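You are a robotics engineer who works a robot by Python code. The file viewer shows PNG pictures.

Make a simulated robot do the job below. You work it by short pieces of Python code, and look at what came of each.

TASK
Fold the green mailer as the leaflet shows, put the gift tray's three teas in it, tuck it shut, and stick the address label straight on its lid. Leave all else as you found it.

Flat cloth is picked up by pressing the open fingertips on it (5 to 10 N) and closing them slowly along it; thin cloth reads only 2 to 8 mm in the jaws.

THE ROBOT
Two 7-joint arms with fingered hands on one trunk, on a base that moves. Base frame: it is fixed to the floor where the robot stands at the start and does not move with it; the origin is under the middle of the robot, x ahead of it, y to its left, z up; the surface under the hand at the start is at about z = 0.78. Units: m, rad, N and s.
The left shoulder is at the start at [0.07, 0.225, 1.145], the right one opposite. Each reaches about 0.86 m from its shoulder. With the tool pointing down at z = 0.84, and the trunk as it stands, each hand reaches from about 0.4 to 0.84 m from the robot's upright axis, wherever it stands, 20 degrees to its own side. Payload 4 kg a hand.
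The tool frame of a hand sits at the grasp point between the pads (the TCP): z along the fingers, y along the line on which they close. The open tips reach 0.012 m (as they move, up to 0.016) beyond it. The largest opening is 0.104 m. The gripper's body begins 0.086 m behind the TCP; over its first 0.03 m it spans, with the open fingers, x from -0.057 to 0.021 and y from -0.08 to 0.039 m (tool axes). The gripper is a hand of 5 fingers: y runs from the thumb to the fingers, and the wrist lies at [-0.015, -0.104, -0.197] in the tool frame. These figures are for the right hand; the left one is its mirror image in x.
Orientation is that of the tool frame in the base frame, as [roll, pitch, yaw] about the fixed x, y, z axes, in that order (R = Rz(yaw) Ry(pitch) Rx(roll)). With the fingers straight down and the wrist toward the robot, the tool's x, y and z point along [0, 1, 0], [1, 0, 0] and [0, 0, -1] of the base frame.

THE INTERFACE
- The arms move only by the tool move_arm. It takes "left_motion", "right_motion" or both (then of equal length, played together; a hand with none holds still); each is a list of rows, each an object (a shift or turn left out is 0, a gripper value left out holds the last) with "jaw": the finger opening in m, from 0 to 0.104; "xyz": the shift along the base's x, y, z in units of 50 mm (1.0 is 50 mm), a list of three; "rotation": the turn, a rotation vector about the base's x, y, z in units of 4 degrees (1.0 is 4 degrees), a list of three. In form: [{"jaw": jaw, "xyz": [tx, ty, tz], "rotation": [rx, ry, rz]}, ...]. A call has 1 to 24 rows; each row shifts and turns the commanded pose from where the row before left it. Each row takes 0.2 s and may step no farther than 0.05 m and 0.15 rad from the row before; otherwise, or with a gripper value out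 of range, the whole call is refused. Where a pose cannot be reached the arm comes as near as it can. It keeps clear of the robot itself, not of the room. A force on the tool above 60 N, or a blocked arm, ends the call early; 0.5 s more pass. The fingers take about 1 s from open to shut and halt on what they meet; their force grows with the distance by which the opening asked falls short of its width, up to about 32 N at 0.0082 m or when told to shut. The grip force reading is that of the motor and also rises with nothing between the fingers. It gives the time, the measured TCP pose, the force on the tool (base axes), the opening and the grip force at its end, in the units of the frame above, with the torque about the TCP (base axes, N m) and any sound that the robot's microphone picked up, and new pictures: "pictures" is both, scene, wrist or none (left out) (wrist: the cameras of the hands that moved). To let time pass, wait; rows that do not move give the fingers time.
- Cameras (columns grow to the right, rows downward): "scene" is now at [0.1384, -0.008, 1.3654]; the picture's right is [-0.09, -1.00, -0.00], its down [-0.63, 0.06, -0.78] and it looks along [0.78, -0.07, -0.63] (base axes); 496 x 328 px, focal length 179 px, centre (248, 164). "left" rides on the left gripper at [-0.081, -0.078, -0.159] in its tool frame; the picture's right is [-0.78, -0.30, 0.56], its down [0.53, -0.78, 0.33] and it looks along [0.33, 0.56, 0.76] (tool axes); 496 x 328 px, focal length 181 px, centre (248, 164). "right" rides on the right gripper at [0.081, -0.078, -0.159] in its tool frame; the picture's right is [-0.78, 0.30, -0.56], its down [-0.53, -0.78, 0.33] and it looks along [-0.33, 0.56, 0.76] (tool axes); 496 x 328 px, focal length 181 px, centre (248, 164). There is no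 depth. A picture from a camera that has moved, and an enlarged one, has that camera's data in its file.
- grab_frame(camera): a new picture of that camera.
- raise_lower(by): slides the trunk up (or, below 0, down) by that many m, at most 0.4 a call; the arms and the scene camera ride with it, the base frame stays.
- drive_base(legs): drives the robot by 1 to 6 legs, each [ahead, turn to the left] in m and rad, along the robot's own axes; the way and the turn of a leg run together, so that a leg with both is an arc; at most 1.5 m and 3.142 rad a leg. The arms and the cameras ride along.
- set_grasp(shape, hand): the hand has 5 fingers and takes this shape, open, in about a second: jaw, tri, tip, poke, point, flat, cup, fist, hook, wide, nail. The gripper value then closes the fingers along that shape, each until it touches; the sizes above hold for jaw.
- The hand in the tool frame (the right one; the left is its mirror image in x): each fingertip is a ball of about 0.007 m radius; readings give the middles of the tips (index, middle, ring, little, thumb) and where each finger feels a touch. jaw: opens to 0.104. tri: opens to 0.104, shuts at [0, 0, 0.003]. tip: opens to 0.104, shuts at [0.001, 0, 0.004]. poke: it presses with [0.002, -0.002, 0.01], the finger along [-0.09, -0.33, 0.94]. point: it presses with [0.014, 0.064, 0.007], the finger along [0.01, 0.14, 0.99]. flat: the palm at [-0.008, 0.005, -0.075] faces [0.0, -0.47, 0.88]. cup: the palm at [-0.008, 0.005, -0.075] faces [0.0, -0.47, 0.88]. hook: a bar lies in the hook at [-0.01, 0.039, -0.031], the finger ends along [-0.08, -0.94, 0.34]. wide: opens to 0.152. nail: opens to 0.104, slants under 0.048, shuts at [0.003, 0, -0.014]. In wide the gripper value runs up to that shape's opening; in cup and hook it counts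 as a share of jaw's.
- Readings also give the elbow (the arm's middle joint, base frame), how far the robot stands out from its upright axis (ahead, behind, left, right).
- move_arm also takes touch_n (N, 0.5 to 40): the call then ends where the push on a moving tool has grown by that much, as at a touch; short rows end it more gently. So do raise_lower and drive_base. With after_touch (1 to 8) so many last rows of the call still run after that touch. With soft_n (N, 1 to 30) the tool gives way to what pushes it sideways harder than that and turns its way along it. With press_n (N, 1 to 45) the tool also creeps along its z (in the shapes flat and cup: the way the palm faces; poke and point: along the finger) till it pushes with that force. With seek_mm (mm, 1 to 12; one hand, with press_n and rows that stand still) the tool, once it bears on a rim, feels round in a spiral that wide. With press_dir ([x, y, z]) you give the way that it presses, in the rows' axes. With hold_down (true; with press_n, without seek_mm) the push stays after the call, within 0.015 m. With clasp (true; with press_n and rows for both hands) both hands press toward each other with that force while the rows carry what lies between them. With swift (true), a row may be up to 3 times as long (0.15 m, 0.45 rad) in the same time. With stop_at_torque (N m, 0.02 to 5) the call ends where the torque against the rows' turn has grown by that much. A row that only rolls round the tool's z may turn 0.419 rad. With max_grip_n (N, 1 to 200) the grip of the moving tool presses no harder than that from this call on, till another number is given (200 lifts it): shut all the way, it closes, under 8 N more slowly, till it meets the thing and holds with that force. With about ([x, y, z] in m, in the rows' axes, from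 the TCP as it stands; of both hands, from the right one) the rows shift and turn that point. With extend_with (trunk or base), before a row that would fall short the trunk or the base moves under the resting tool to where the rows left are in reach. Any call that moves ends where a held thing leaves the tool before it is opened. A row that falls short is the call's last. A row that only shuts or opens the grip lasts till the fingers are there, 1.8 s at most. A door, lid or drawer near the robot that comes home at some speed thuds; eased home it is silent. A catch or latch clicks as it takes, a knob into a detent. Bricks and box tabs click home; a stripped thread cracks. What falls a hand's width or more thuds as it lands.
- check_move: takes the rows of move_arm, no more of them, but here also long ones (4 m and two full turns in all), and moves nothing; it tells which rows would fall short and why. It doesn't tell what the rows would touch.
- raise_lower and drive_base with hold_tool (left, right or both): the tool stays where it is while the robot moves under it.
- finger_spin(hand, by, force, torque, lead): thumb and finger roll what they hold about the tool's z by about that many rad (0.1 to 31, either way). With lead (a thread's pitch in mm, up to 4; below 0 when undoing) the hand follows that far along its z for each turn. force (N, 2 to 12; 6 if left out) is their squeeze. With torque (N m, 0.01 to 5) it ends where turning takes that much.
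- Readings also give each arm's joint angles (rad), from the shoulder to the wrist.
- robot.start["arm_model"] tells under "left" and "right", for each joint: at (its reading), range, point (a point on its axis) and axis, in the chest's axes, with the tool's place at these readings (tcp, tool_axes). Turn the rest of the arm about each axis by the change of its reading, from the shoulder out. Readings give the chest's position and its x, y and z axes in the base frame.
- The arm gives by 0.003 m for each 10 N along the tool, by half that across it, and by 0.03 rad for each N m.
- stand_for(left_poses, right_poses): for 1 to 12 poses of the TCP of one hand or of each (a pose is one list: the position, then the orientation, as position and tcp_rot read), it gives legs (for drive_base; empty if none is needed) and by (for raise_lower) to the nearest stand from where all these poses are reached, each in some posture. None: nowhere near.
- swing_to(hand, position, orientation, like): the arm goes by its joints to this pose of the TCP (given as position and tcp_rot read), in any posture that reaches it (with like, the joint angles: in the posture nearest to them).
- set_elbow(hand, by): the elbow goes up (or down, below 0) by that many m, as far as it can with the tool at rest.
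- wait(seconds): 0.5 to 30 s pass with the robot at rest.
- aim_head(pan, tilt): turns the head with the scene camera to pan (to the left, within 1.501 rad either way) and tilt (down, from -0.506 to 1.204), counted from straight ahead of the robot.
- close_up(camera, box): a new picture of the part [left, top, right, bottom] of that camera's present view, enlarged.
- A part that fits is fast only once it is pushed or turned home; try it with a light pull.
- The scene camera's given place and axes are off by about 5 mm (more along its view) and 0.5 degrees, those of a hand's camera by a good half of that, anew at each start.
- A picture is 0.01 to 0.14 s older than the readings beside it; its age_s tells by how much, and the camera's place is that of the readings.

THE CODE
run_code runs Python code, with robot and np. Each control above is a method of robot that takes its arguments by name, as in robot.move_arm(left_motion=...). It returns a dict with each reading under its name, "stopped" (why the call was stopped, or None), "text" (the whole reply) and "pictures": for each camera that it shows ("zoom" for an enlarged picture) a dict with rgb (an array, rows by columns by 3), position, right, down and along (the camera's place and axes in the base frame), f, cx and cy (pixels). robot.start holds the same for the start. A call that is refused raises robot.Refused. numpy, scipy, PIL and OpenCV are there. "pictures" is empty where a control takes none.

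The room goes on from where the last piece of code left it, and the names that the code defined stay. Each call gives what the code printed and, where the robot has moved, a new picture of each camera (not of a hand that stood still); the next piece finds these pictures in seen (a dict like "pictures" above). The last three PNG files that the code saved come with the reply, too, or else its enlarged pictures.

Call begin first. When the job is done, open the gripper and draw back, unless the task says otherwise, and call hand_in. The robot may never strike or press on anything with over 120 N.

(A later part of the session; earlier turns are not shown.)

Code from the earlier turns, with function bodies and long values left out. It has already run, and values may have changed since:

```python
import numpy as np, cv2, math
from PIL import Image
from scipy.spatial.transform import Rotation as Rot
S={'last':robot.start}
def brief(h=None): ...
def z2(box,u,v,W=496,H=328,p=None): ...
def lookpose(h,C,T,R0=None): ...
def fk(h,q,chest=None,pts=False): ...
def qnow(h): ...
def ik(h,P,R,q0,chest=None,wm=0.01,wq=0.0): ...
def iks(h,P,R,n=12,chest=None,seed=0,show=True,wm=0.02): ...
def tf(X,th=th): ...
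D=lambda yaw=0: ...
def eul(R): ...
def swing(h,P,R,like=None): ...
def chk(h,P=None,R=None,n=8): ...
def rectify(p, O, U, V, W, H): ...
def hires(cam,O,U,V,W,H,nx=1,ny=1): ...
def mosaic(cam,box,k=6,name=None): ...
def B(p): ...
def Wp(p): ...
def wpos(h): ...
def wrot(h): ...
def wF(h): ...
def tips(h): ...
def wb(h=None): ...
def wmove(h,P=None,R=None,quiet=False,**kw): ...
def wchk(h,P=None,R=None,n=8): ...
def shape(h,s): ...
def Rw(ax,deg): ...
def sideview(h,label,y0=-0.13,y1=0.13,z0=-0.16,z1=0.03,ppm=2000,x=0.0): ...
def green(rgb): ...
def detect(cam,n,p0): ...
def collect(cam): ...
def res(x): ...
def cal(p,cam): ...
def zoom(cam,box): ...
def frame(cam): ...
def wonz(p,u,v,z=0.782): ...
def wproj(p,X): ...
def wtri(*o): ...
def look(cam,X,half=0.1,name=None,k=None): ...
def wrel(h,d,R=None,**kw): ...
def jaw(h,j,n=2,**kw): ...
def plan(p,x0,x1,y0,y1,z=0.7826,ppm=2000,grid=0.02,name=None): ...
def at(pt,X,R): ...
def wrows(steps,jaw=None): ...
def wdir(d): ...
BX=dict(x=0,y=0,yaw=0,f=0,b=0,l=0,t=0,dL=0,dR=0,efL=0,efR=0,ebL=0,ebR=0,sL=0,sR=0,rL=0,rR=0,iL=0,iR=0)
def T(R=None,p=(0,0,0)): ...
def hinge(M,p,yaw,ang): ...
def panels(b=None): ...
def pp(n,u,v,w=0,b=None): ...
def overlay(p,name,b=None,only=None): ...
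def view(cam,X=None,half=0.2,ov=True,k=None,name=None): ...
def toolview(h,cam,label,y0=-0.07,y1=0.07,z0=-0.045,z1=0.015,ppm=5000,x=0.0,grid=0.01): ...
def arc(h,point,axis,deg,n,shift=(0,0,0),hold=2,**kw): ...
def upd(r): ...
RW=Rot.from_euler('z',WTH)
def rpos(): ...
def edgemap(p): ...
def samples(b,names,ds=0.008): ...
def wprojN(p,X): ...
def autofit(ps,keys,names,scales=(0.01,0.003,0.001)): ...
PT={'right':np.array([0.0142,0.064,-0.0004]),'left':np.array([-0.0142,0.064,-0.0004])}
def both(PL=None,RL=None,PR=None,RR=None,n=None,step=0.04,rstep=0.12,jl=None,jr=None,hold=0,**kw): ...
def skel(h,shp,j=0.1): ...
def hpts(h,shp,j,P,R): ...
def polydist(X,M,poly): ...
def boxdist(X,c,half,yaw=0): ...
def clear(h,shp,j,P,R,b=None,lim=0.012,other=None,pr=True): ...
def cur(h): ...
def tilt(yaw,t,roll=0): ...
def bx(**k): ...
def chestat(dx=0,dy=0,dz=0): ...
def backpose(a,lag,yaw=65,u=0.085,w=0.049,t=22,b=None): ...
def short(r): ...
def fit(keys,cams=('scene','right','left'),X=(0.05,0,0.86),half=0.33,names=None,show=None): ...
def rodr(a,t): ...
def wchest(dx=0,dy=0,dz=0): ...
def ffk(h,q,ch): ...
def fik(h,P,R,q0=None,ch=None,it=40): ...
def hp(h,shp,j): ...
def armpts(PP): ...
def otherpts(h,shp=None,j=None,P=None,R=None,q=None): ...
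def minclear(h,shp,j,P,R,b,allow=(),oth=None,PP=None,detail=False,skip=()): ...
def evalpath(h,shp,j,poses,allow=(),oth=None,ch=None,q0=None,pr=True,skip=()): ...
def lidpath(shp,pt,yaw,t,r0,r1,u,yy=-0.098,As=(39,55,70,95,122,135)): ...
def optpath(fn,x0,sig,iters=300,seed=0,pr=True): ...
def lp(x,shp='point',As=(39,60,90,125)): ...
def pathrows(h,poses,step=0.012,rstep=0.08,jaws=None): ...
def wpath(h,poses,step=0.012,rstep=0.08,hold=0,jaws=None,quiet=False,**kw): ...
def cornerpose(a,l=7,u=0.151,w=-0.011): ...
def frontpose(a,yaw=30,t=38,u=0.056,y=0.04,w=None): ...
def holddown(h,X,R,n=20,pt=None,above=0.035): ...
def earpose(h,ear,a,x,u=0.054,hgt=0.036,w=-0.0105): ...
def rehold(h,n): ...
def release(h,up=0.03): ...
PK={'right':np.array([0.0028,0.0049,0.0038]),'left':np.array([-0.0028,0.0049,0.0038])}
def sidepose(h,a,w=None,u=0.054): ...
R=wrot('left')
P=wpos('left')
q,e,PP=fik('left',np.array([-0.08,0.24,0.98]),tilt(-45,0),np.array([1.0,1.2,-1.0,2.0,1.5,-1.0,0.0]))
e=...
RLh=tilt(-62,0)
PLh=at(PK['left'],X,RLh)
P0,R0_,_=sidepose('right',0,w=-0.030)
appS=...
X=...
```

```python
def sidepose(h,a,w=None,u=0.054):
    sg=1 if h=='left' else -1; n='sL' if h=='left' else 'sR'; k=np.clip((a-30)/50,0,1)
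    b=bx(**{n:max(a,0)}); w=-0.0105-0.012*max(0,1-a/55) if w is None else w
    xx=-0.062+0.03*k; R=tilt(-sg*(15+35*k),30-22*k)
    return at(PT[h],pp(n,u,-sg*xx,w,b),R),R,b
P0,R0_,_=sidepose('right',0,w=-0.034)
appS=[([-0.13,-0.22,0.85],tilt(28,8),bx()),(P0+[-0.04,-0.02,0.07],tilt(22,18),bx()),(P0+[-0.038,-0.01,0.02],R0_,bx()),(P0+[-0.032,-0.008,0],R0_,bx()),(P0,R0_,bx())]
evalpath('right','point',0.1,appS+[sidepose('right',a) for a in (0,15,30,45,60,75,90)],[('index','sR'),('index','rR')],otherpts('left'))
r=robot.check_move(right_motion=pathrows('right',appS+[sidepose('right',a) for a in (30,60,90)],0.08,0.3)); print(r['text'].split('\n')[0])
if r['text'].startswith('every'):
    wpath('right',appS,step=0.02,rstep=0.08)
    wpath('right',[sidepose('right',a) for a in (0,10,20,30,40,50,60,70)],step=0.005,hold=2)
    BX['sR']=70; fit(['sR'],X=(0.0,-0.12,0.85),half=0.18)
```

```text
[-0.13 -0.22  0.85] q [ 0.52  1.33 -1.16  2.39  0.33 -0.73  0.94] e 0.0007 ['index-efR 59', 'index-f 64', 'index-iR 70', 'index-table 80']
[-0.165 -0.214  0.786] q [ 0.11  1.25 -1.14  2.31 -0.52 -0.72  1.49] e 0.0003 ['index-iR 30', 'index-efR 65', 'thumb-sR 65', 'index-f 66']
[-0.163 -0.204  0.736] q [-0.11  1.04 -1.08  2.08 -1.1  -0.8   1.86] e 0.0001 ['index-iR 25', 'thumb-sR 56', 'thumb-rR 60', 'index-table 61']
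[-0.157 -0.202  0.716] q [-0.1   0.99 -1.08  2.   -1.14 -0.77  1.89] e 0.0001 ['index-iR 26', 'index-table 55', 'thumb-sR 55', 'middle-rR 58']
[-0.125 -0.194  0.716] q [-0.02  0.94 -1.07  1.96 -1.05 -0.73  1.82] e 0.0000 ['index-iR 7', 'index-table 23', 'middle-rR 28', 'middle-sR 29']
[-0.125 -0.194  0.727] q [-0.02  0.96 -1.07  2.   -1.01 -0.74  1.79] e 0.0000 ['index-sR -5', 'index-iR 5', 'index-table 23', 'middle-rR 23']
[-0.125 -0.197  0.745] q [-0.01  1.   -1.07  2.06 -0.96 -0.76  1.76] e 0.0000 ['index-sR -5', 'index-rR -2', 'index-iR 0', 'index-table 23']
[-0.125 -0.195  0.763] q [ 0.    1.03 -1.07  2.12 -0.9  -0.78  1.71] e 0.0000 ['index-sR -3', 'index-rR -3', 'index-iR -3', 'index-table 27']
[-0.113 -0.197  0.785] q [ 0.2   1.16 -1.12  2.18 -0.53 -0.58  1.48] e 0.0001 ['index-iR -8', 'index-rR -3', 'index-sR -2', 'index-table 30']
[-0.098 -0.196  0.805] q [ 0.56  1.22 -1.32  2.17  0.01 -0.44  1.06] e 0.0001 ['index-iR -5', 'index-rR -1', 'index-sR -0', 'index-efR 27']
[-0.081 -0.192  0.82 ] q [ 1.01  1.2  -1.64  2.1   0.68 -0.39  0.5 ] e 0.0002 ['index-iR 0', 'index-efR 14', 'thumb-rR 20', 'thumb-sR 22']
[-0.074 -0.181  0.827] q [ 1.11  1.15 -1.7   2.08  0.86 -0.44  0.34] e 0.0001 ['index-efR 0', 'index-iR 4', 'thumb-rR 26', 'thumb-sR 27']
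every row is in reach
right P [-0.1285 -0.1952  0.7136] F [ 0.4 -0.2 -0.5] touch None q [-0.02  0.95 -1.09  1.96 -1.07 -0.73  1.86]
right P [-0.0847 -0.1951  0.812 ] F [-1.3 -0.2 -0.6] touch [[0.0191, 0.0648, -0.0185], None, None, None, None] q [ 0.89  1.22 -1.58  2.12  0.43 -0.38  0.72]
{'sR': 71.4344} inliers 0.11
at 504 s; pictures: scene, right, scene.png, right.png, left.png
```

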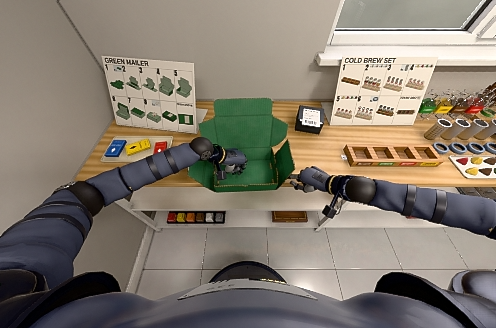

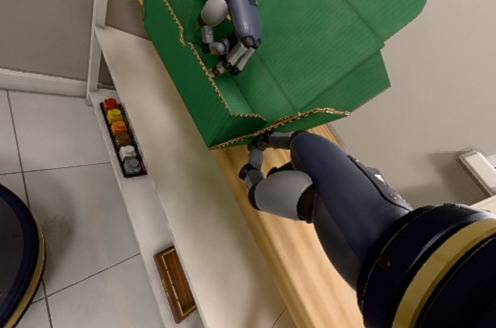

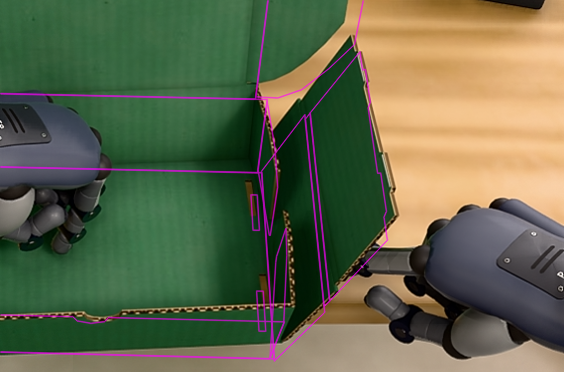

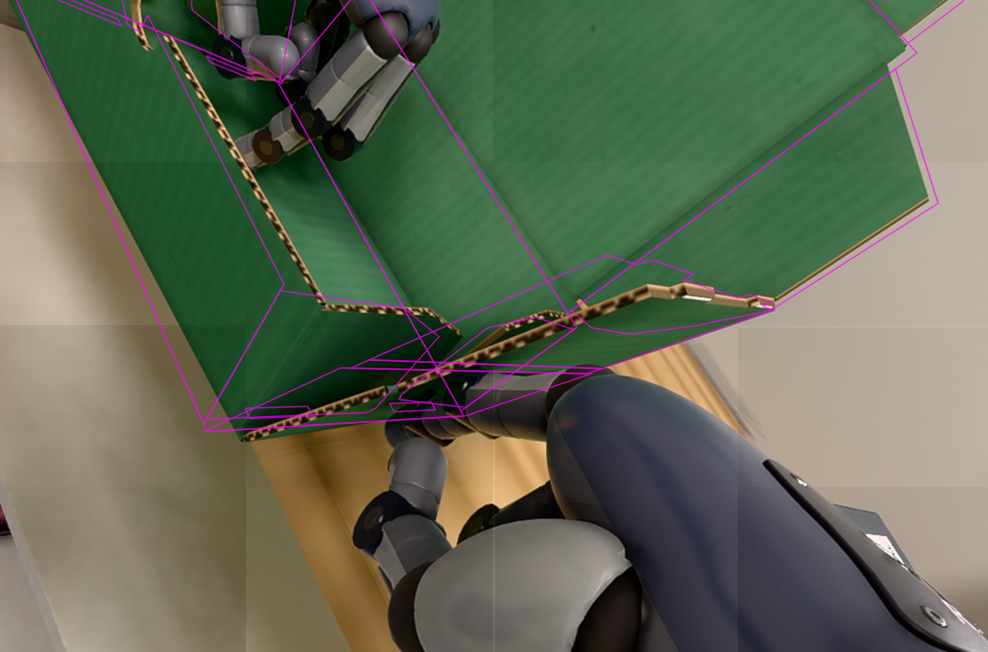

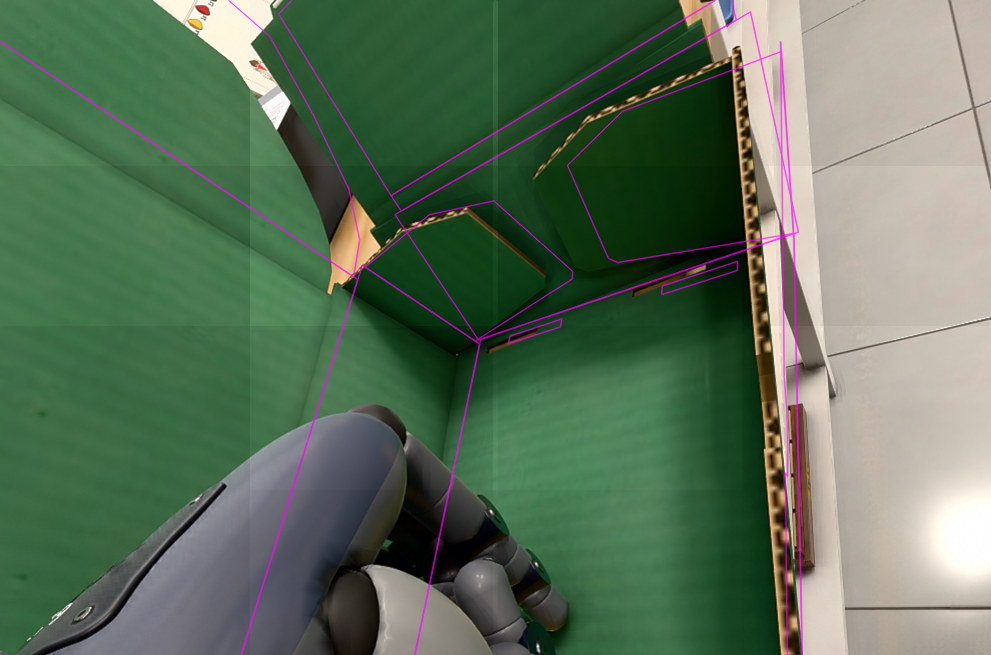

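```python
BX.update(yaw=2.5,x=-0.006,y=0.002,sR=66)
fit(['x','y','yaw','sR','f'],X=(0.0,0,0.85),half=0.25,show=['scene']); Image.open('scene.png').save('r0.png')
wpath('right',[sidepose('right',a) for a in (72,80,87,91)],step=0.004,rstep=0.04,hold=3)
BX.update(sR=91,efR=90,ebR=90)
fit(['sR'],cams=('left','scene'),X=(0.0,-0.1,0.85),half=0.18)
```

```text
{'x': -0.0042, 'y': 0.0019, 'yaw': 2.6004, 'sR': 71.3415, 'f': 81.8075} inliers 0.39
right P [-0.0608 -0.1825  0.8286] F [-0.3 -1.   0.2] touch [[0.019, 0.0655, -0.0166], None, None, None, None] q [ 1.23  1.12 -1.81  2.03  0.92 -0.4   0.33]
{'sR': 82.3755} inliers 0.08
at 508 s; pictures: scene, right, left, r0.png, left.png, scene.png
```

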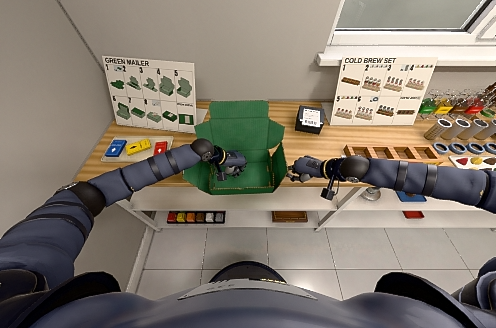

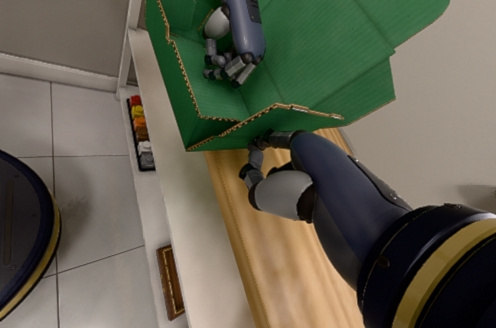

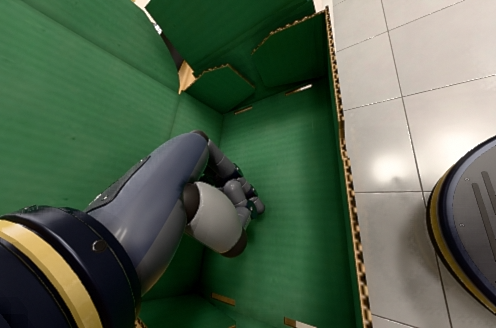

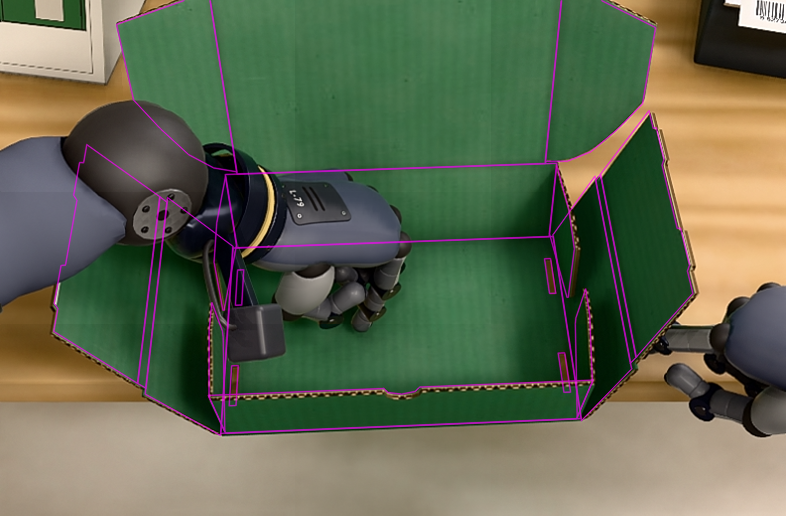

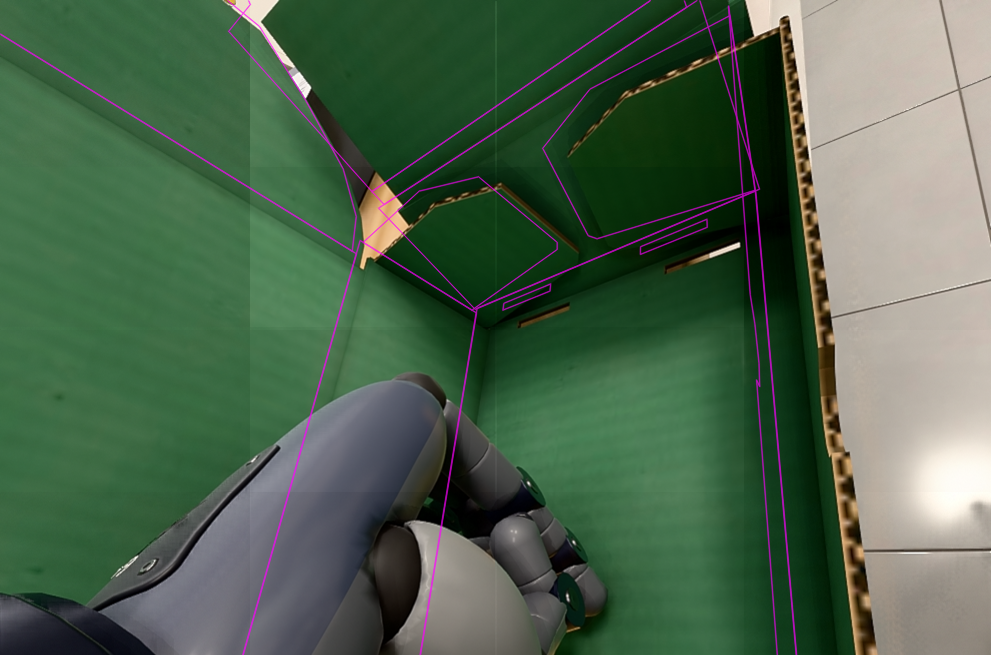

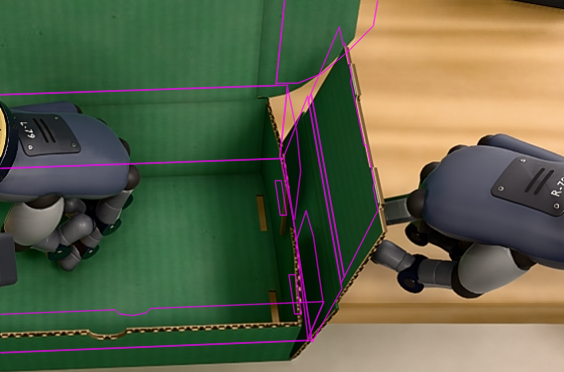

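```python
r=upd(robot.wait(seconds=0.5)); wb(); print(tips('left')[0]); print(r['text'])
BX.update(yaw=1,x=-0.016,y=0.012,sR=78)
fit(['x','y','yaw','sR','f'],X=(0.0,0,0.85),half=0.25,show=['scene'])
```

```text
left Wp [-0.0089  0.0335  0.7849] y [ 0.47 -0.88  0.  ] z [-0. -0. -1.] F [-0.8  2.7 24. ] gap 0.0 g 0.0 poke q [ 0.84  0.58 -1.25  1.65  1.05 -0.86 -0.12]
right Wp [-0.0609 -0.1825  0.8287] y [0.64 0.76 0.14] z [ 0.09  0.1  -0.99] F [-0.4 -1.2 -0.3] gap 0.0002 g 0.1 point q [ 1.23  1.12 -1.81  2.03  0.92 -0.4   0.33]
t 508.1 stopped: None ['left_touch: [[-0.0072, -0.0154, 0.0036], -, -, -, -]', 'right_touch: [[0.0188, 0.0665, -0.0167], -, -, -, -]']
[-0.021   0.0431  0.7902]
time_s: 508.1
left_position: [0.5165, -0.0291, 0.7849]
left_tcp_rot: [3.139, 0.004, 0.174]
left_contact_force: [0.1, 2.8, 24.0]
left_mean force: [-0.14, 2.68, 23.65]
left_still pressing with: 22
left_moment: [0.35, 0.26, -0.04]
left_finger_gap: 0.0
left_grasp_force: 0.0
left_shape: poke
left_fingertips: [[-0.0061, -0.0142, -0.0053], [0.0091, -0.0036, -0.0471], [0.0252, -0.0062, -0.0551], [0.0381, -0.0082, -0.0619], [-0.006, -0.0032, -0.0405]]
left_touch: [[-0.0072, -0.0154, 0.0036], -, -, -, -]
left_joint angles: [0.845, 0.578, -1.248, 1.648, 1.049, -0.862, -0.115]
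left_elbow: [0.4214, 0.3715, 1.0121]
right_position: [0.3992, -0.2178, 0.8287]
right_tcp_rot: [3.005, 0.002, 2.123]
right_contact_force: [-0.8, -1.0, -0.3]
right_mean force: [0.59, -0.65, -0.29]
right_moment: [0.0, -0.04, -0.03]
right_finger_gap: 0.0002
right_grasp_force: 0.1
right_shape: point
right_fingertips: [[0.0147, 0.0632, 0.0], [-0.0095, -0.0087, -0.0567], [-0.0249, -0.0105, -0.0622], [-0.037, -0.0097, -0.0666], [0.0185, 0.0311, -0.0271]]
right_touch: [[0.0188, 0.0665, -0.0167], -, -, -, -]
right_joint angles: [1.229, 1.124, -1.808, 2.032, 0.918, -0.398, 0.332]
right_elbow: [0.0688, -0.4631, 1.1401]
trunk travel left (down, up): [-0.693, 0.247]
robot x, y, heading: [0.0239, 0.096, -0.316]
stands out: [0.572, 0.27, 0.464, 0.586]
chest position: [0.0209, 0.0929, 1.1969]
chest axes: [[0.9493, -0.3144, 0.0023], [0.3144, 0.9493, 0.0002], [-0.0022, 0.0005, 1.0]]
head pan, tilt: [0.0, 0.948]
{'x': -0.0167, 'y': 0.017, 'yaw': 2.4734, 'sR': 75.3624, 'f': 81.7557} inliers 0.36
at 508 s; pictures: scene, right.png, left.png, scene.png
```

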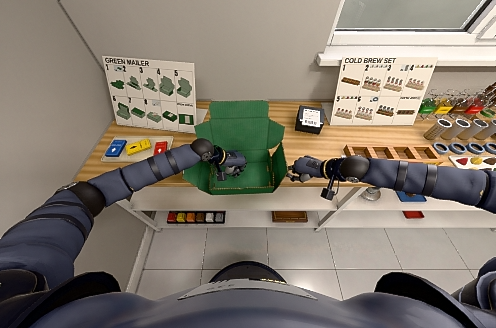

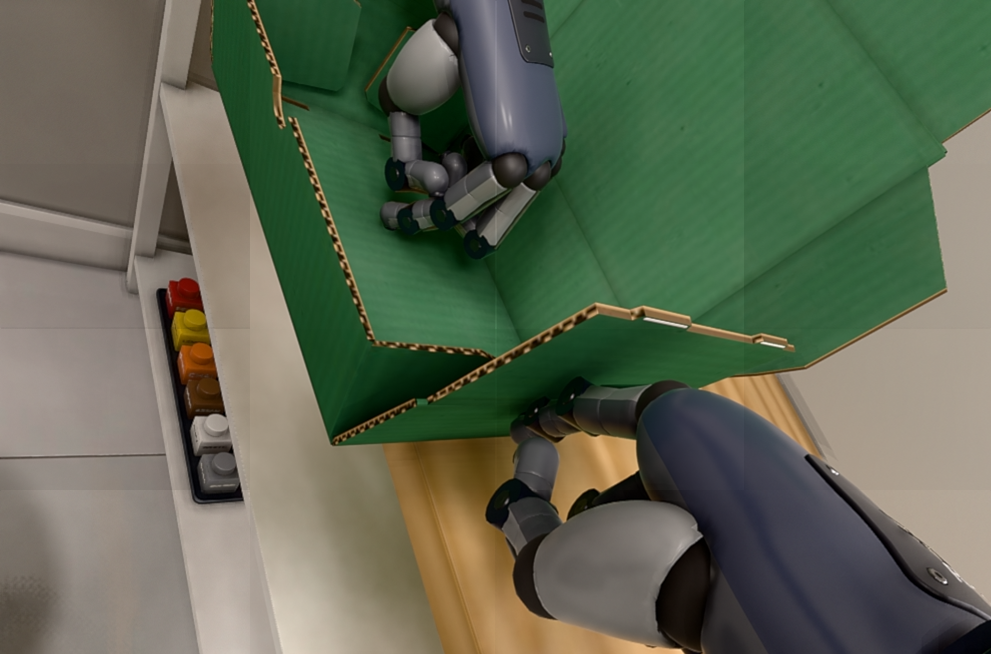

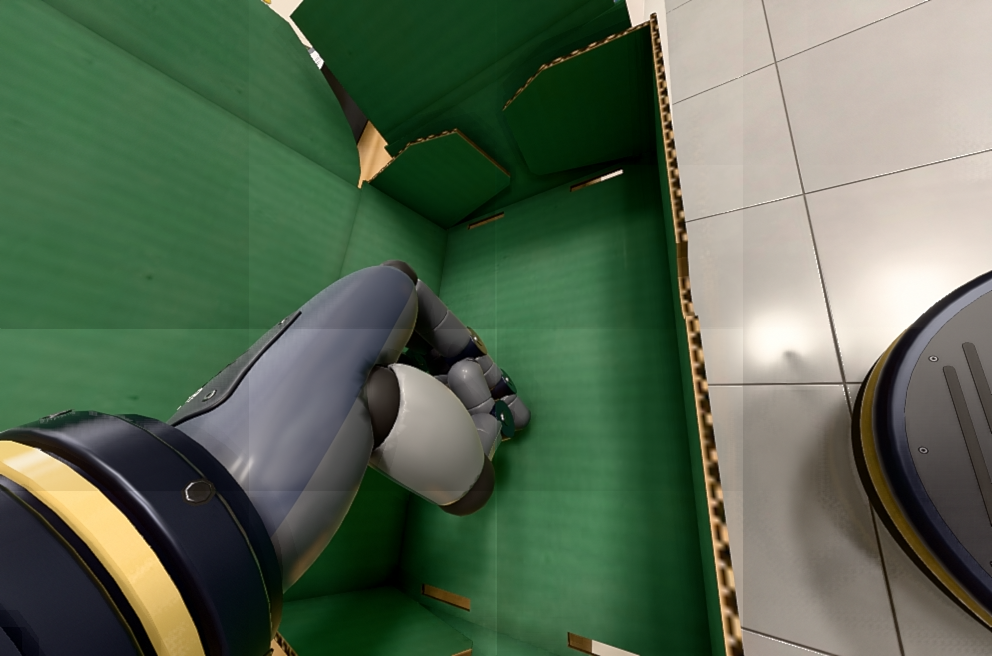

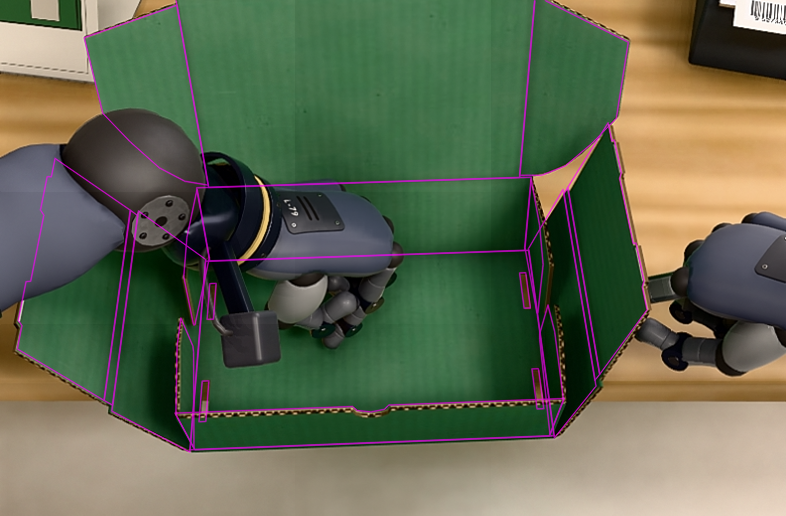

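```python
R=wrot('right'); P=wpos('right')
wpath('right',[(P+[0,-0.012,-0.002],R),(P+[-0.005,-0.035,-0.012],R),(P+[-0.03,-0.06,-0.018],R),(P+[-0.08,-0.07,0.0],R)],step=0.008)
upd(robot.move_arm(left_motion=wrows([[0,0,0.002]]*12+[[0,0,0.01]]*2))); wb('left')
wrel('left',[0,0,0.09],quiet=True); wmove('left',[-0.07,0.2,0.97],tilt(-45,5)); shape('left','point')
BX.update(sR=42,efR=86,ebR=87)
fit(['x','y','yaw','sR','f','b'],X=(0.0,0,0.85),half=0.28,show=['scene'])
```

```text
right P [-0.1401 -0.2521  0.8289] F [ 0.1 -0.4 -0.1] touch None q [ 1.29  1.44 -1.99  2.2   1.03 -0.27  0.06]
left Wp [-0.0093  0.0345  0.8177] y [ 0.47 -0.88 -0.  ] z [-0. -0. -1.] F [ 0.7 -0.4  0.5] gap 0.0 g 0.0 poke q [ 0.88  0.6  -1.22  1.72  1.06 -0.93 -0.07]
t 515.4 stopped: None []
left Wp [-0.0677  0.2028  0.9726] y [ 0.7  -0.71  0.09] z [ 0.07 -0.06 -1.  ] F [ 0.4  0.6 -0.3] gap 0.0 g 0.1 poke q [ 0.89  1.28 -0.94  2.24  1.31 -0.93  0.14]
t 518.1 stopped: None []
{'x': -0.0094, 'y': 0.0078, 'yaw': 1.9805, 'sR': 49.7978, 'f': 79.6587, 'b': 78.1321} inliers 0.46
at 520 s; pictures: scene, right, left, right.png, left.png, scene.png
```

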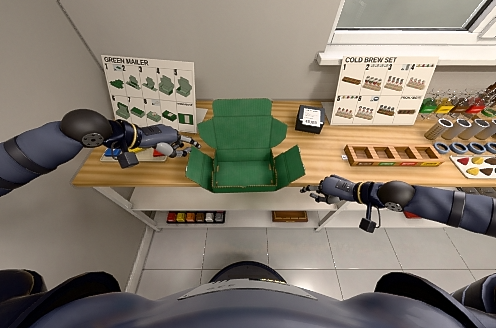

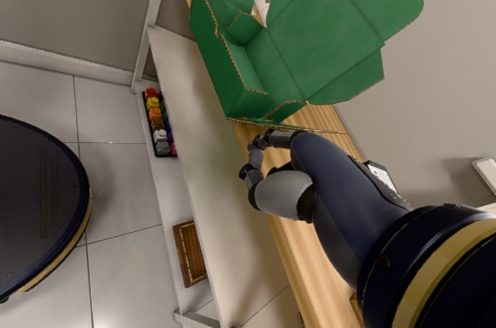

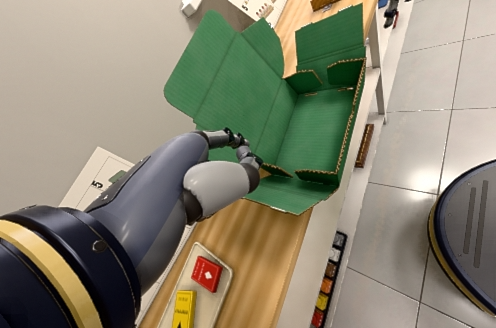

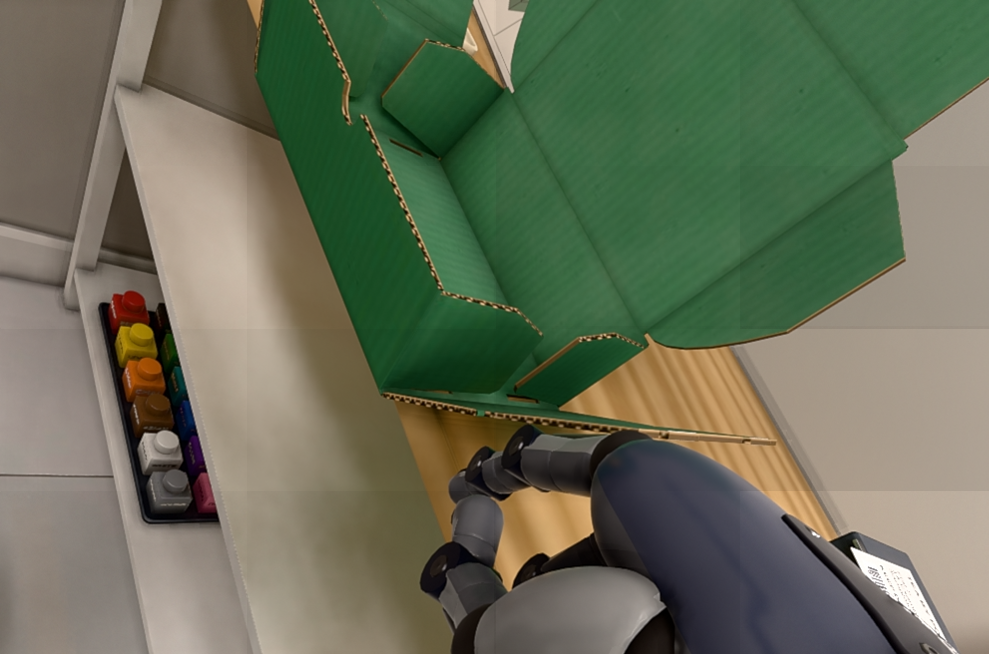

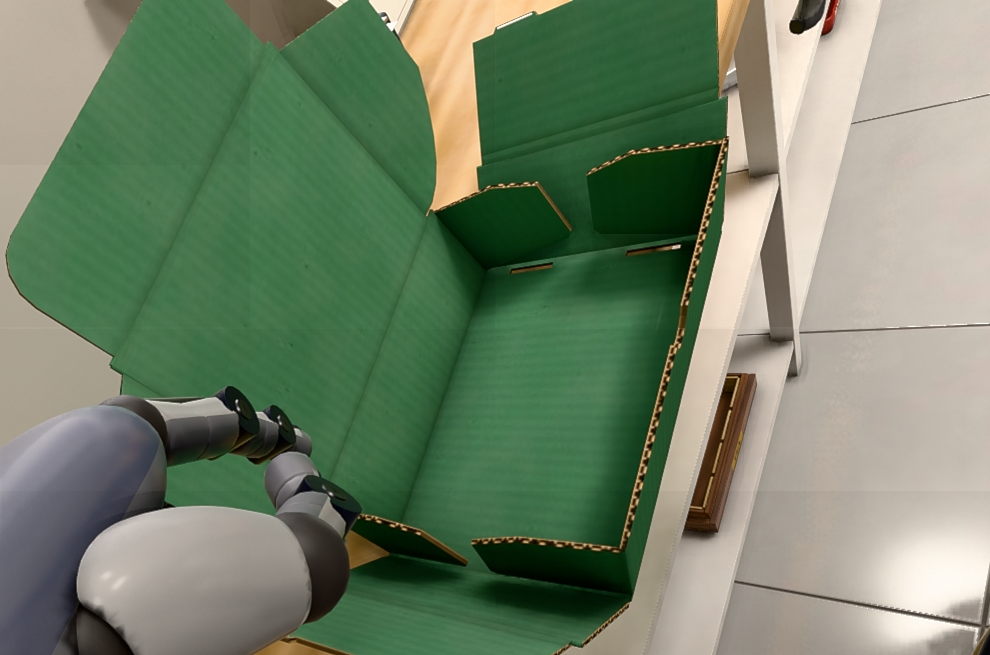

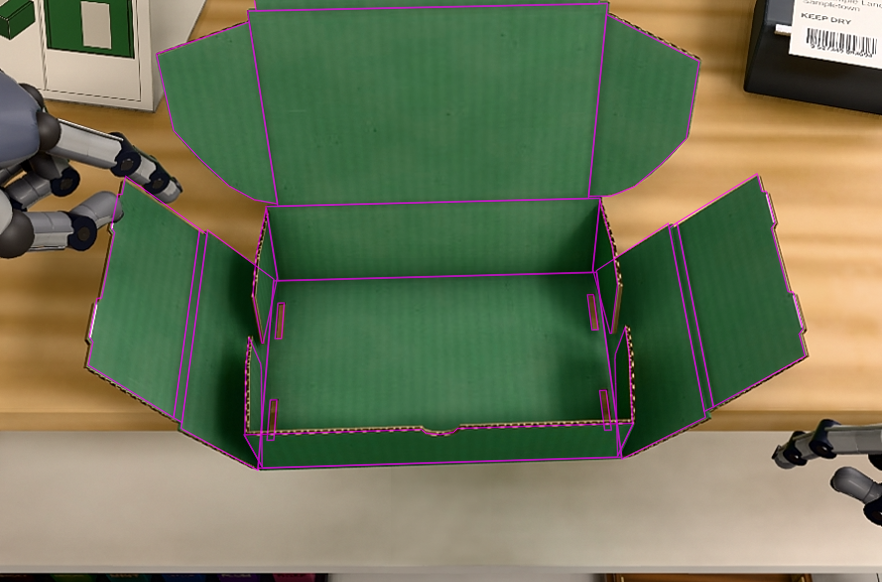

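```python
RL=tilt(-40,5);RR=tilt(40,5)
PL=at(PT['left'],[-0.112,0.093,0.806],RL);PR=at(PT['right'],[-0.112,-0.080,0.806],RR)
print(pp('f',0.024,-0.085,-0.0105),pp('f',0.024,0.085,-0.0105))
evalpath('left','point',0.1,[([-0.16,0.2,0.93],RL,BX),(PL+[-0.01,0,0.09],RL,BX),(PL,RL,BX)],[],otherpts('right','point',0.1,PR,RR))
evalpath('right','point',0.1,[(PR+[-0.02,-0.04,0.01],RR,BX),(PR,RR,BX)],[],otherpts('left','point',0.1,PL,RL))
wpath('left',[([-0.15,0.2,0.93],tilt(-45,5)),(PL+[-0.008,0,0.08],RL),(PL,RL)],step=0.025)
wpath('right',[(PR+[-0.015,-0.04,0.01],RR),(PR,RR)],step=0.02)
print(tips('left')[0],tips('right')[0])
both(at(PT['left'],[-0.045,0.09,0.806],RL),RL,at(PT['right'],[-0.045,-0.083,0.806],RR),RR,step=0.005)
both(wpos('left')+[-0.02,0,0],None,wpos('right')+[-0.02,0,0],None,step=0.01)
both(wpos('left')+[-0.02,0.05,0.12],None,wpos('right')+[-0.02,-0.05,0.12],None)
BX.update(x=0.043,y=0.005,yaw=0)
fit(['x','y','yaw','sR','sL','f','b'],X=(0.05,0,0.85),half=0.28,show=['scene'])
```

```text
[-0.1009  0.0897  0.8037] [-0.0951 -0.0802  0.8037]
[-0.16  0.2   0.93] q [ 0.65  1.49 -1.    2.48  0.92 -0.75  0.5 ] e 0.0261 ['index-iL 61', 'index-f 86', 'index-efL 89', 'index-rL 90']
[-0.162  0.145  0.89 ] q [ 0.58  1.2  -1.07  2.48  0.61 -0.95  0.66] e 0.0177 ['index-f 44', 'index-efL 52', 'little-iL 53', 'index-sL 84']
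[-0.152  0.145  0.8  ] q [ 0.42  1.11 -1.16  2.31  0.36 -0.78  0.67] e 0.0003 ['index-f 7', 'index-efL 13', 'little-sL 19', 'palm-iL 19']
[-0.172 -0.172  0.81 ] q [ 0.85  1.23 -1.67  2.38  0.2  -0.7   0.96] e 0.0006 ['index-f 34', 'index-efR 35', 'index-sR 46', 'palm-iR 51']
[-0.152 -0.132  0.8  ] q [ 0.86  1.06 -1.65  2.31  0.21 -0.8   0.98] e 0.0002 ['index-f 13', 'index-efR 22', 'little-sR 30', 'index-base 32']
left P [-0.1557  0.1454  0.8006] F [0.8 0.1 0.6] touch None q [ 0.43  1.12 -1.17  2.31  0.35 -0.78  0.69]
right P [-0.153 -0.132  0.801] F [-0.7  0.8  0.9] touch None q [ 0.93  1.06 -1.73  2.32  0.19 -0.79  1.04]
[-0.1164  0.0947  0.8068] [-0.1142 -0.0829  0.8077]
left Wp [-0.0838  0.1412  0.8011] y [ 0.76 -0.64  0.09] z [ 0.07 -0.05 -1.  ] F [-0.3 -0.2  0.2] gap 0.0 g 0.1 point q [ 0.61  1.01 -1.2   2.13  0.56 -0.76  0.54]
right Wp [-0.0839 -0.1346  0.7989] y [0.76 0.64 0.08] z [ 0.06  0.05 -1.  ] F [-0.2  0.2 -0.2] gap 0.0963 g 0.0 point q [ 1.05  0.98 -1.72  2.12  0.41 -0.7   0.91]
t 528.6 stopped: None []
left Wp [-0.1044  0.1404  0.7987] y [ 0.76 -0.64  0.09] z [ 0.07 -0.06 -1.  ] F [-0.3 -0.5  0.4] gap 0.0 g 0.0 point q [ 0.56  1.04 -1.19  2.18  0.5  -0.77  0.58]
right Wp [-0.1043 -0.1344  0.8013] y [0.76 0.64 0.08] z [ 0.07  0.05 -1.  ] F [-0.2 -0.3  0.6] gap 0.0963 g 0.1 point q [ 1.01  1.01 -1.7   2.18  0.35 -0.72  0.94]
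t 529.6 stopped: None []
left Wp [-0.124   0.1889  0.918 ] y [ 0.76 -0.64  0.09] z [ 0.07 -0.06 -1.  ] F [ 0.5 -0.9  0.2] gap 0.0 g 0.0 point q [ 0.73  1.36 -1.06  2.43  0.9  -0.81  0.49]
right Wp [-0.1228 -0.1826  0.9178] y [0.76 0.64 0.09] z [ 0.07  0.05 -1.  ] F [ 0.3 -0.2  0.3] gap 0.0963 g 0.1 point q [ 1.3   1.31 -1.67  2.44  0.79 -0.77  0.69]
t 531.0 stopped: None []
{'x': 0.0444, 'y': 0.007, 'yaw': 0.0766, 'sR': 48.7186, 'sL': 56.0856, 'f': 78.9405, 'b': 78.8071} inliers 0.42
at 531 s; pictures: scene, right, left, right.png, left.png, scene.png
```

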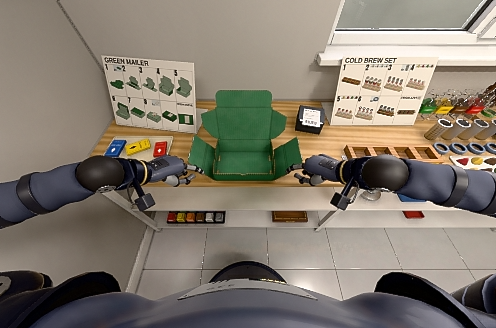

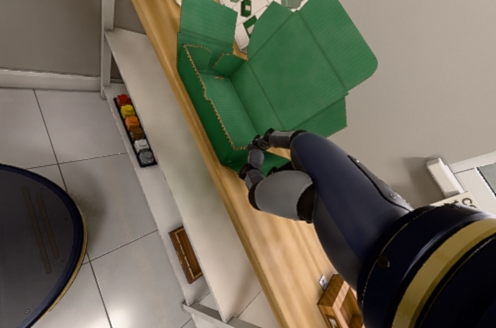

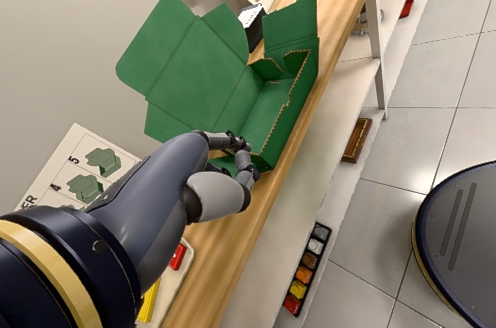

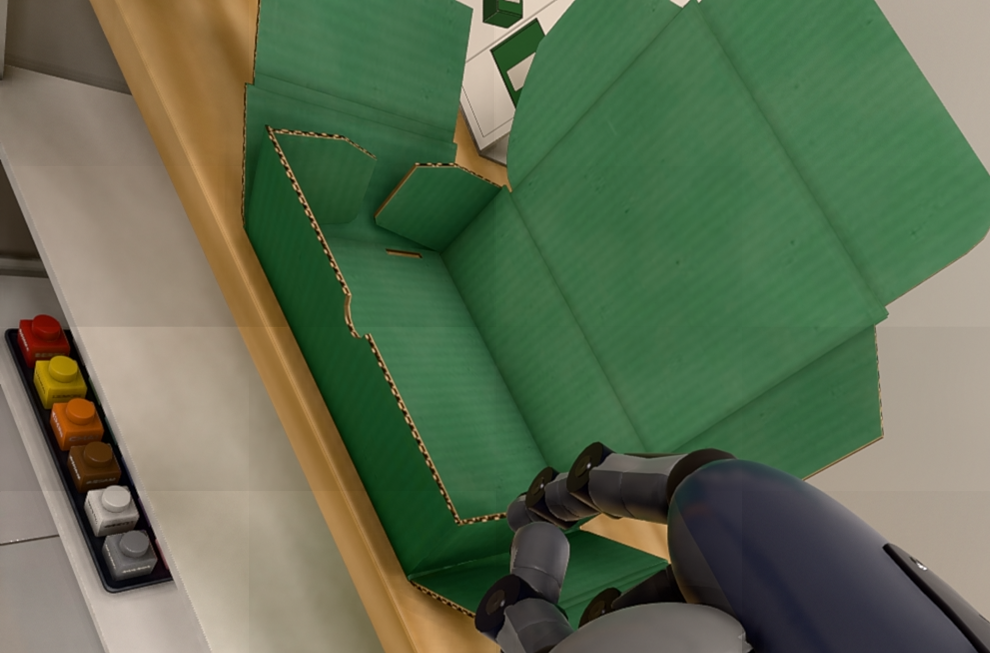

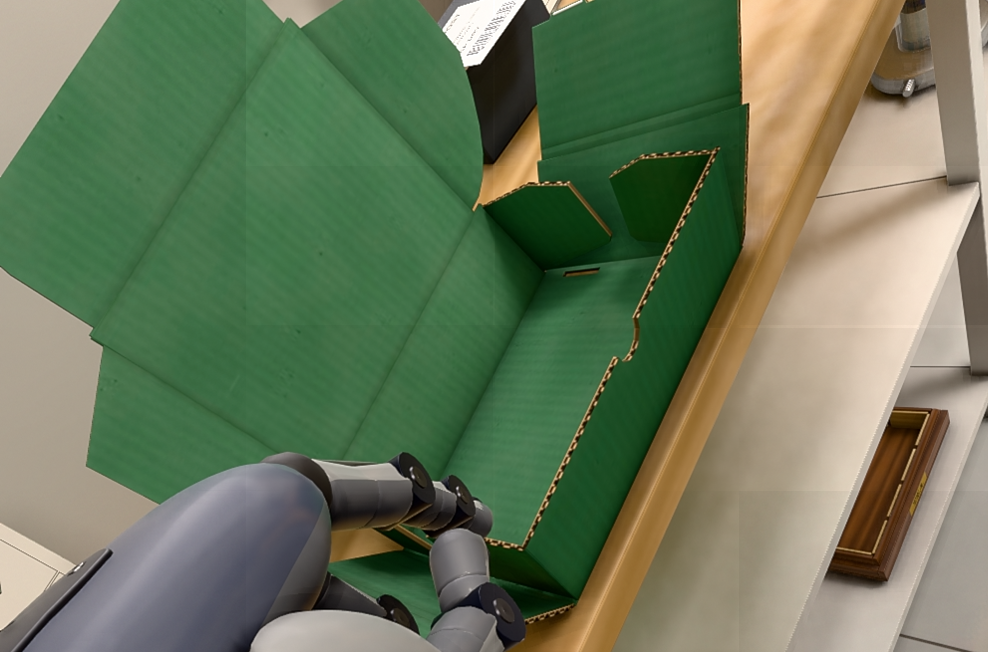

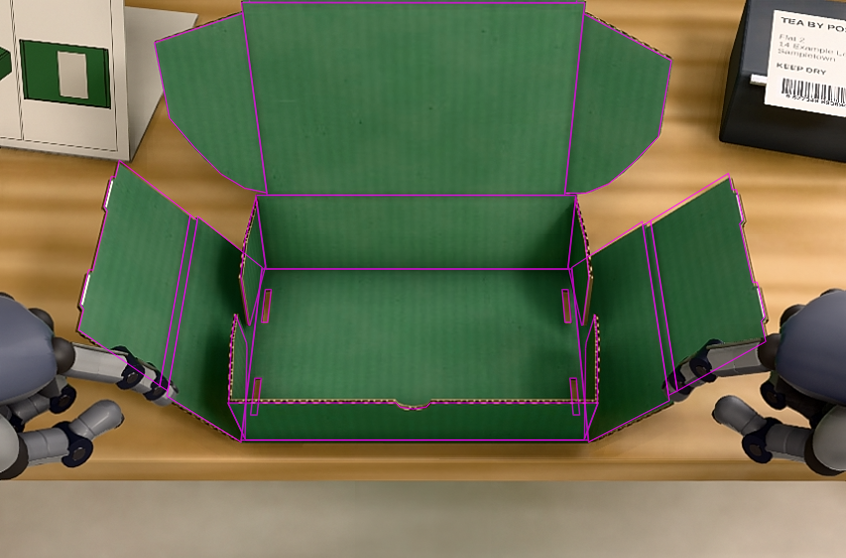

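```python
def Rbox(): return Rw('z',BX['yaw'])
def rollpose(h,s_,phi,u=None,back=0.0):
    sg=1 if h=='right' else -1; n='R' if h=='right' else 'L'
    b=bx(**{'s'+n:s_,'r'+n:phi/2,'i'+n:phi/2,'ef'+n:min(91,max(BX['ef'+n],s_)),'eb'+n:min(91,max(BX['eb'+n],s_))})
    u=np.interp(phi,[0,135,180],[0.052,0.052,0.042]) if u is None else u
    Ft=pp('i'+n,u,0,-0.0095-back,b)
    Th=pp('s'+n,np.interp(phi,[85,135,180],[0.046,0.036,0.027]),0,-0.0095,b)
    d=Rbox().inv().apply(Ft-Th); 
    if phi>=85: t=np.degrees(np.arctan2(d[2],sg*d[1])); j=np.hypot(d[1],d[2])-0.0145
    else: t=np.interp(phi,[0,45,85],[48,41,31.5]); j=0.0635
    R=Rbox()*tilt(sg*88,t); return at(np.array([-sg*0.011,j/2+0.0072,0.003]),Ft,R),R,b,j
shape('left','jaw'); jaw('left',0.07)
RLh=tilt(-25,0,0); PLh=pp('base',-0.004,0.042,0.011)
print(PLh); evalpath('left','jaw',0.07,[(PLh+[-0.02,0.03,0.14],RLh,BX),(PLh+[0,0,0.08],RLh,BX),(PLh,RLh,BX)],[(n,k) for n in('index','middle','thumb','ring') for k in ('base','table')])
oth=otherpts('left','jaw',0.07,PLh,RLh); q=qnow('right')
for s_,phi in [(49,0),(70,0),(90,0),(91,25),(91,45),(91,70),(91,85),(91,110),(91,135),(90,160),(90,180)]:
    P,R,b,j=rollpose('right',s_,phi); print(s_,phi,'j %.3f'%j,end=' ')
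    evalpath('right','jaw',j,[(P,R,b)],[],oth,q0=q); q=fik('right',P,R,q)[0]
```

```text
[0.0403 0.049  0.793 ]
[0.02  0.079 0.933] q [ 0.98  0.64 -1.07  1.96  0.77 -1.34  0.69] e 0.0000 ['little-l 65', 'little-dL 66', 'ring-t 73', 'thumb-efL 77']
[0.04  0.049 0.873] q [ 0.91  0.53 -1.12  1.79  0.64 -1.24  0.68] e 0.0001 ['little-l 35', 'ring-b 41', 'thumb-f 43', 'thumb-efL 51']
[0.04  0.049 0.793] q [ 0.79  0.5  -1.16  1.66  0.52 -1.07  0.67] e 0.0001 ['little-b 20', 'little-base 21', 'little-table 23', 'thumb-f 26']
49 0 j 0.064 [ 0.033 -0.227  0.845] q [ 0.69  0.59 -0.6   0.77  2.31 -1.59 -1.84] e 0.0003 ['middle-iR -4', 'wrist-rack 17', 'thumb-table 27', 'middle-rR 44']
70 0 j 0.064 [ 0.033 -0.189  0.871] q [ 0.63  0.59 -0.54  0.98  2.27 -1.48 -1.7 ] e 0.0002 ['middle-iR 0', 'wrist-rack 43', 'index-rR 44', 'little-dR 45']
90 0 j 0.064 [ 0.033 -0.146  0.882] q [ 0.61  0.55 -0.53  1.1   2.22 -1.38 -1.63] e 0.0001 ['middle-iR 0', 'little-dR 41', 'index-rR 44', 'index-sR 51']
91 25 j 0.064 [ 0.032 -0.122  0.883] q [ 0.62  0.55 -0.58  1.18  2.16 -1.3  -1.56] e 0.0000 ['middle-iR -0', 'thumb-sR 32', 'thumb-rR 32', 'thumb-efR 36']
91 45 j 0.064 [ 0.032 -0.105  0.876] q [ 0.64  0.54 -0.63  1.22  2.11 -1.24 -1.52] e 0.0000 ['middle-iR -0', 'thumb-sR 17', 'thumb-rR 17', 'thumb-efR 20']
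91 70 j 0.064 [ 0.032 -0.091  0.862] q [ 0.68  0.55 -0.72  1.25  2.04 -1.17 -1.45] e 0.0000 ['middle-iR -0', 'thumb-sR 5', 'thumb-efR 8', 'thumb-rR 11']
91 85 j 0.063 [ 0.032 -0.086  0.851] q [ 0.7   0.55 -0.77  1.26  1.99 -1.14 -1.41] e 0.0000 ['middle-iR 0', 'thumb-sR 1', 'thumb-efR 4', 'thumb-rR 12']
91 110 j 0.056 [ 0.032 -0.084  0.837] q [ 0.83  0.58 -0.98  1.34  1.82 -1.07 -1.21] e 0.0003 ['middle-iR 0', 'thumb-sR 1', 'thumb-efR 4', 'thumb-rR 9']
91 135 j 0.045 [ 0.032 -0.088  0.823] q [ 0.96  0.56 -1.16  1.36  1.64 -1.07 -1.  ] e 0.0002 ['middle-iR 0', 'thumb-sR 1', 'thumb-efR 4', 'thumb-rR 5']
90 160 j 0.027 [ 0.033 -0.097  0.815] q [ 1.01  0.55 -1.22  1.36  1.56 -1.11 -0.92] e 0.0000 ['middle-iR 0', 'thumb-sR 1', 'thumb-efR 4', 'thumb-rR 6']
90 180 j 0.012 [ 0.033 -0.105  0.811] q [ 0.99  0.57 -1.21  1.35  1.58 -1.1  -0.95] e 0.0002 ['middle-iR 1', 'thumb-sR 1', 'thumb-efR 4', 'ring-ebR 7']
at 533 s; pictures: scene, left
```

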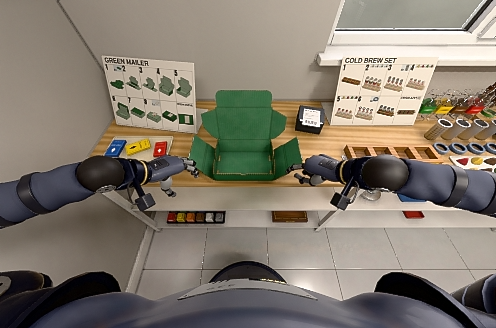

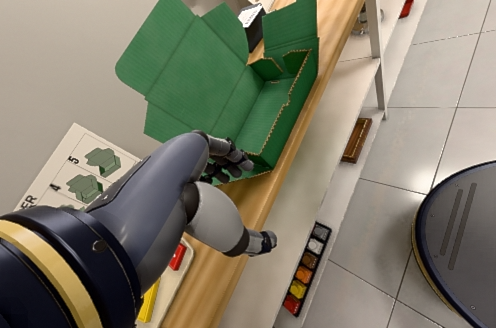

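```python
def rollpose(h,s_,phi,u=None,back=0.0):
    sg=1 if h=='right' else -1; n='R' if h=='right' else 'L'
    b=bx(**{'s'+n:s_,'r'+n:phi/2,'i'+n:phi/2,'ef'+n:min(91,max(BX['ef'+n],s_)),'eb'+n:min(91,max(BX['eb'+n],s_))})
    u=np.interp(phi,[0,135,180],[0.052,0.052,0.042]) if u is None else u
    Ft=pp('i'+n,u,0,-0.0095-back-0.007*np.clip((72-s_)/23,0,1),b)
    Th=pp('s'+n,np.interp(phi,[85,135,180],[0.046,0.036,0.027]),0,-0.0095,b)
    d=Rbox().inv().apply(Ft-Th); 
    if phi>=85: t=np.degrees(np.arctan2(d[2],sg*d[1])); j=np.hypot(d[1],d[2])-0.0145
    else: t=np.interp(phi,[0,45,85],[42,40,31.5]); j=0.0635
    R=Rbox()*tilt(sg*88,t); return at(np.array([-sg*0.011,j/2+0.0072,0.003]),Ft,R),R,b,j
wpath('left',[([-0.08,0.16,0.96],tilt(-35,0)),(PLh+[-0.02,0.03,0.14],RLh),(PLh+[0,0,0.08],RLh),(PLh+[0,0,0.004],RLh)],step=0.025)
wmove('left',None,Rot.from_rotvec(np.radians(-1.6)*wrot('left').apply([1,0,0]))*wrot('left'),quiet=True)
rehold('left',18); print(tips('left'),S.get('left_touch'))
wmove('right',[-0.09,-0.27,0.94],tilt(55,10),quiet=True); shape('right','jaw'); jaw('right',0.0635)
P,R,b,j=rollpose('right',49,0,back=0.004)
app=[([-0.03,-0.29,0.92],tilt(75,25),b),(P+[0,-0.03,0.02],R,b),(P+[0,-0.02,0.0],R,b),(P,R,b)]
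evalpath('right','jaw',j,app,[],otherpts('left'))
wpath('right',app,step=0.02)
fit(['x','y','yaw'],X=(0.05,-0.05,0.85),half=0.28,show=['scene','left'],cams=('scene','left'))
```

```text
left P [0.0423 0.0485 0.7977] F [ 0.9  0.6 -0.3] touch None q [ 0.86  0.52 -1.24  1.66  0.56 -1.06  0.71]
left hold [0.0789 0.0243 0.7911] [ 0.6639 -0.0962 17.2   ]
[[0.0789 0.0243 0.7911]
 [0.0861 0.0397 0.7901]
 [0.094  0.0534 0.7951]
 [0.1021 0.0684 0.8082]
 [0.0036 0.0665 0.7914]] [None, None, None, None, [-0.0032, -0.05, 0.0106]]
[-0.03 -0.29  0.92] q [ 0.73  1.25 -0.96  1.61  2.42 -0.99 -1.46] e 0.0003 ['middle-iR 60', 'thumb-table 114', 'index-rR 126', 'index-sR 133']
[ 0.033 -0.268  0.861] q [ 0.78  0.71 -0.77  0.8   2.39 -1.57 -1.82] e 0.0003 ['middle-iR 27', 'thumb-table 46', 'flange-rack 51', 'middle-rR 83']
[ 0.033 -0.258  0.841] q [ 0.75  0.66 -0.72  0.75  2.33 -1.58 -1.85] e 0.0003 ['middle-iR 24', 'thumb-table 26', 'flange-rack 32', 'middle-rR 65']
[ 0.033 -0.238  0.841] q [ 0.72  0.65 -0.68  0.82  2.29 -1.53 -1.81] e 0.0001 ['middle-iR 5', 'thumb-table 26', 'flange-rack 34', 'middle-rR 47']
right P [ 0.0348 -0.2357  0.8371] F [-0.3  0.1  0. ] touch None q [ 0.85  0.71 -1.06  0.79  2.6  -1.46 -1.92]
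{'x': 0.044, 'y': 0.0083, 'yaw': -0.2579} inliers 0.32
at 547 s; pictures: scene, right, left, scene.png, left.png
```

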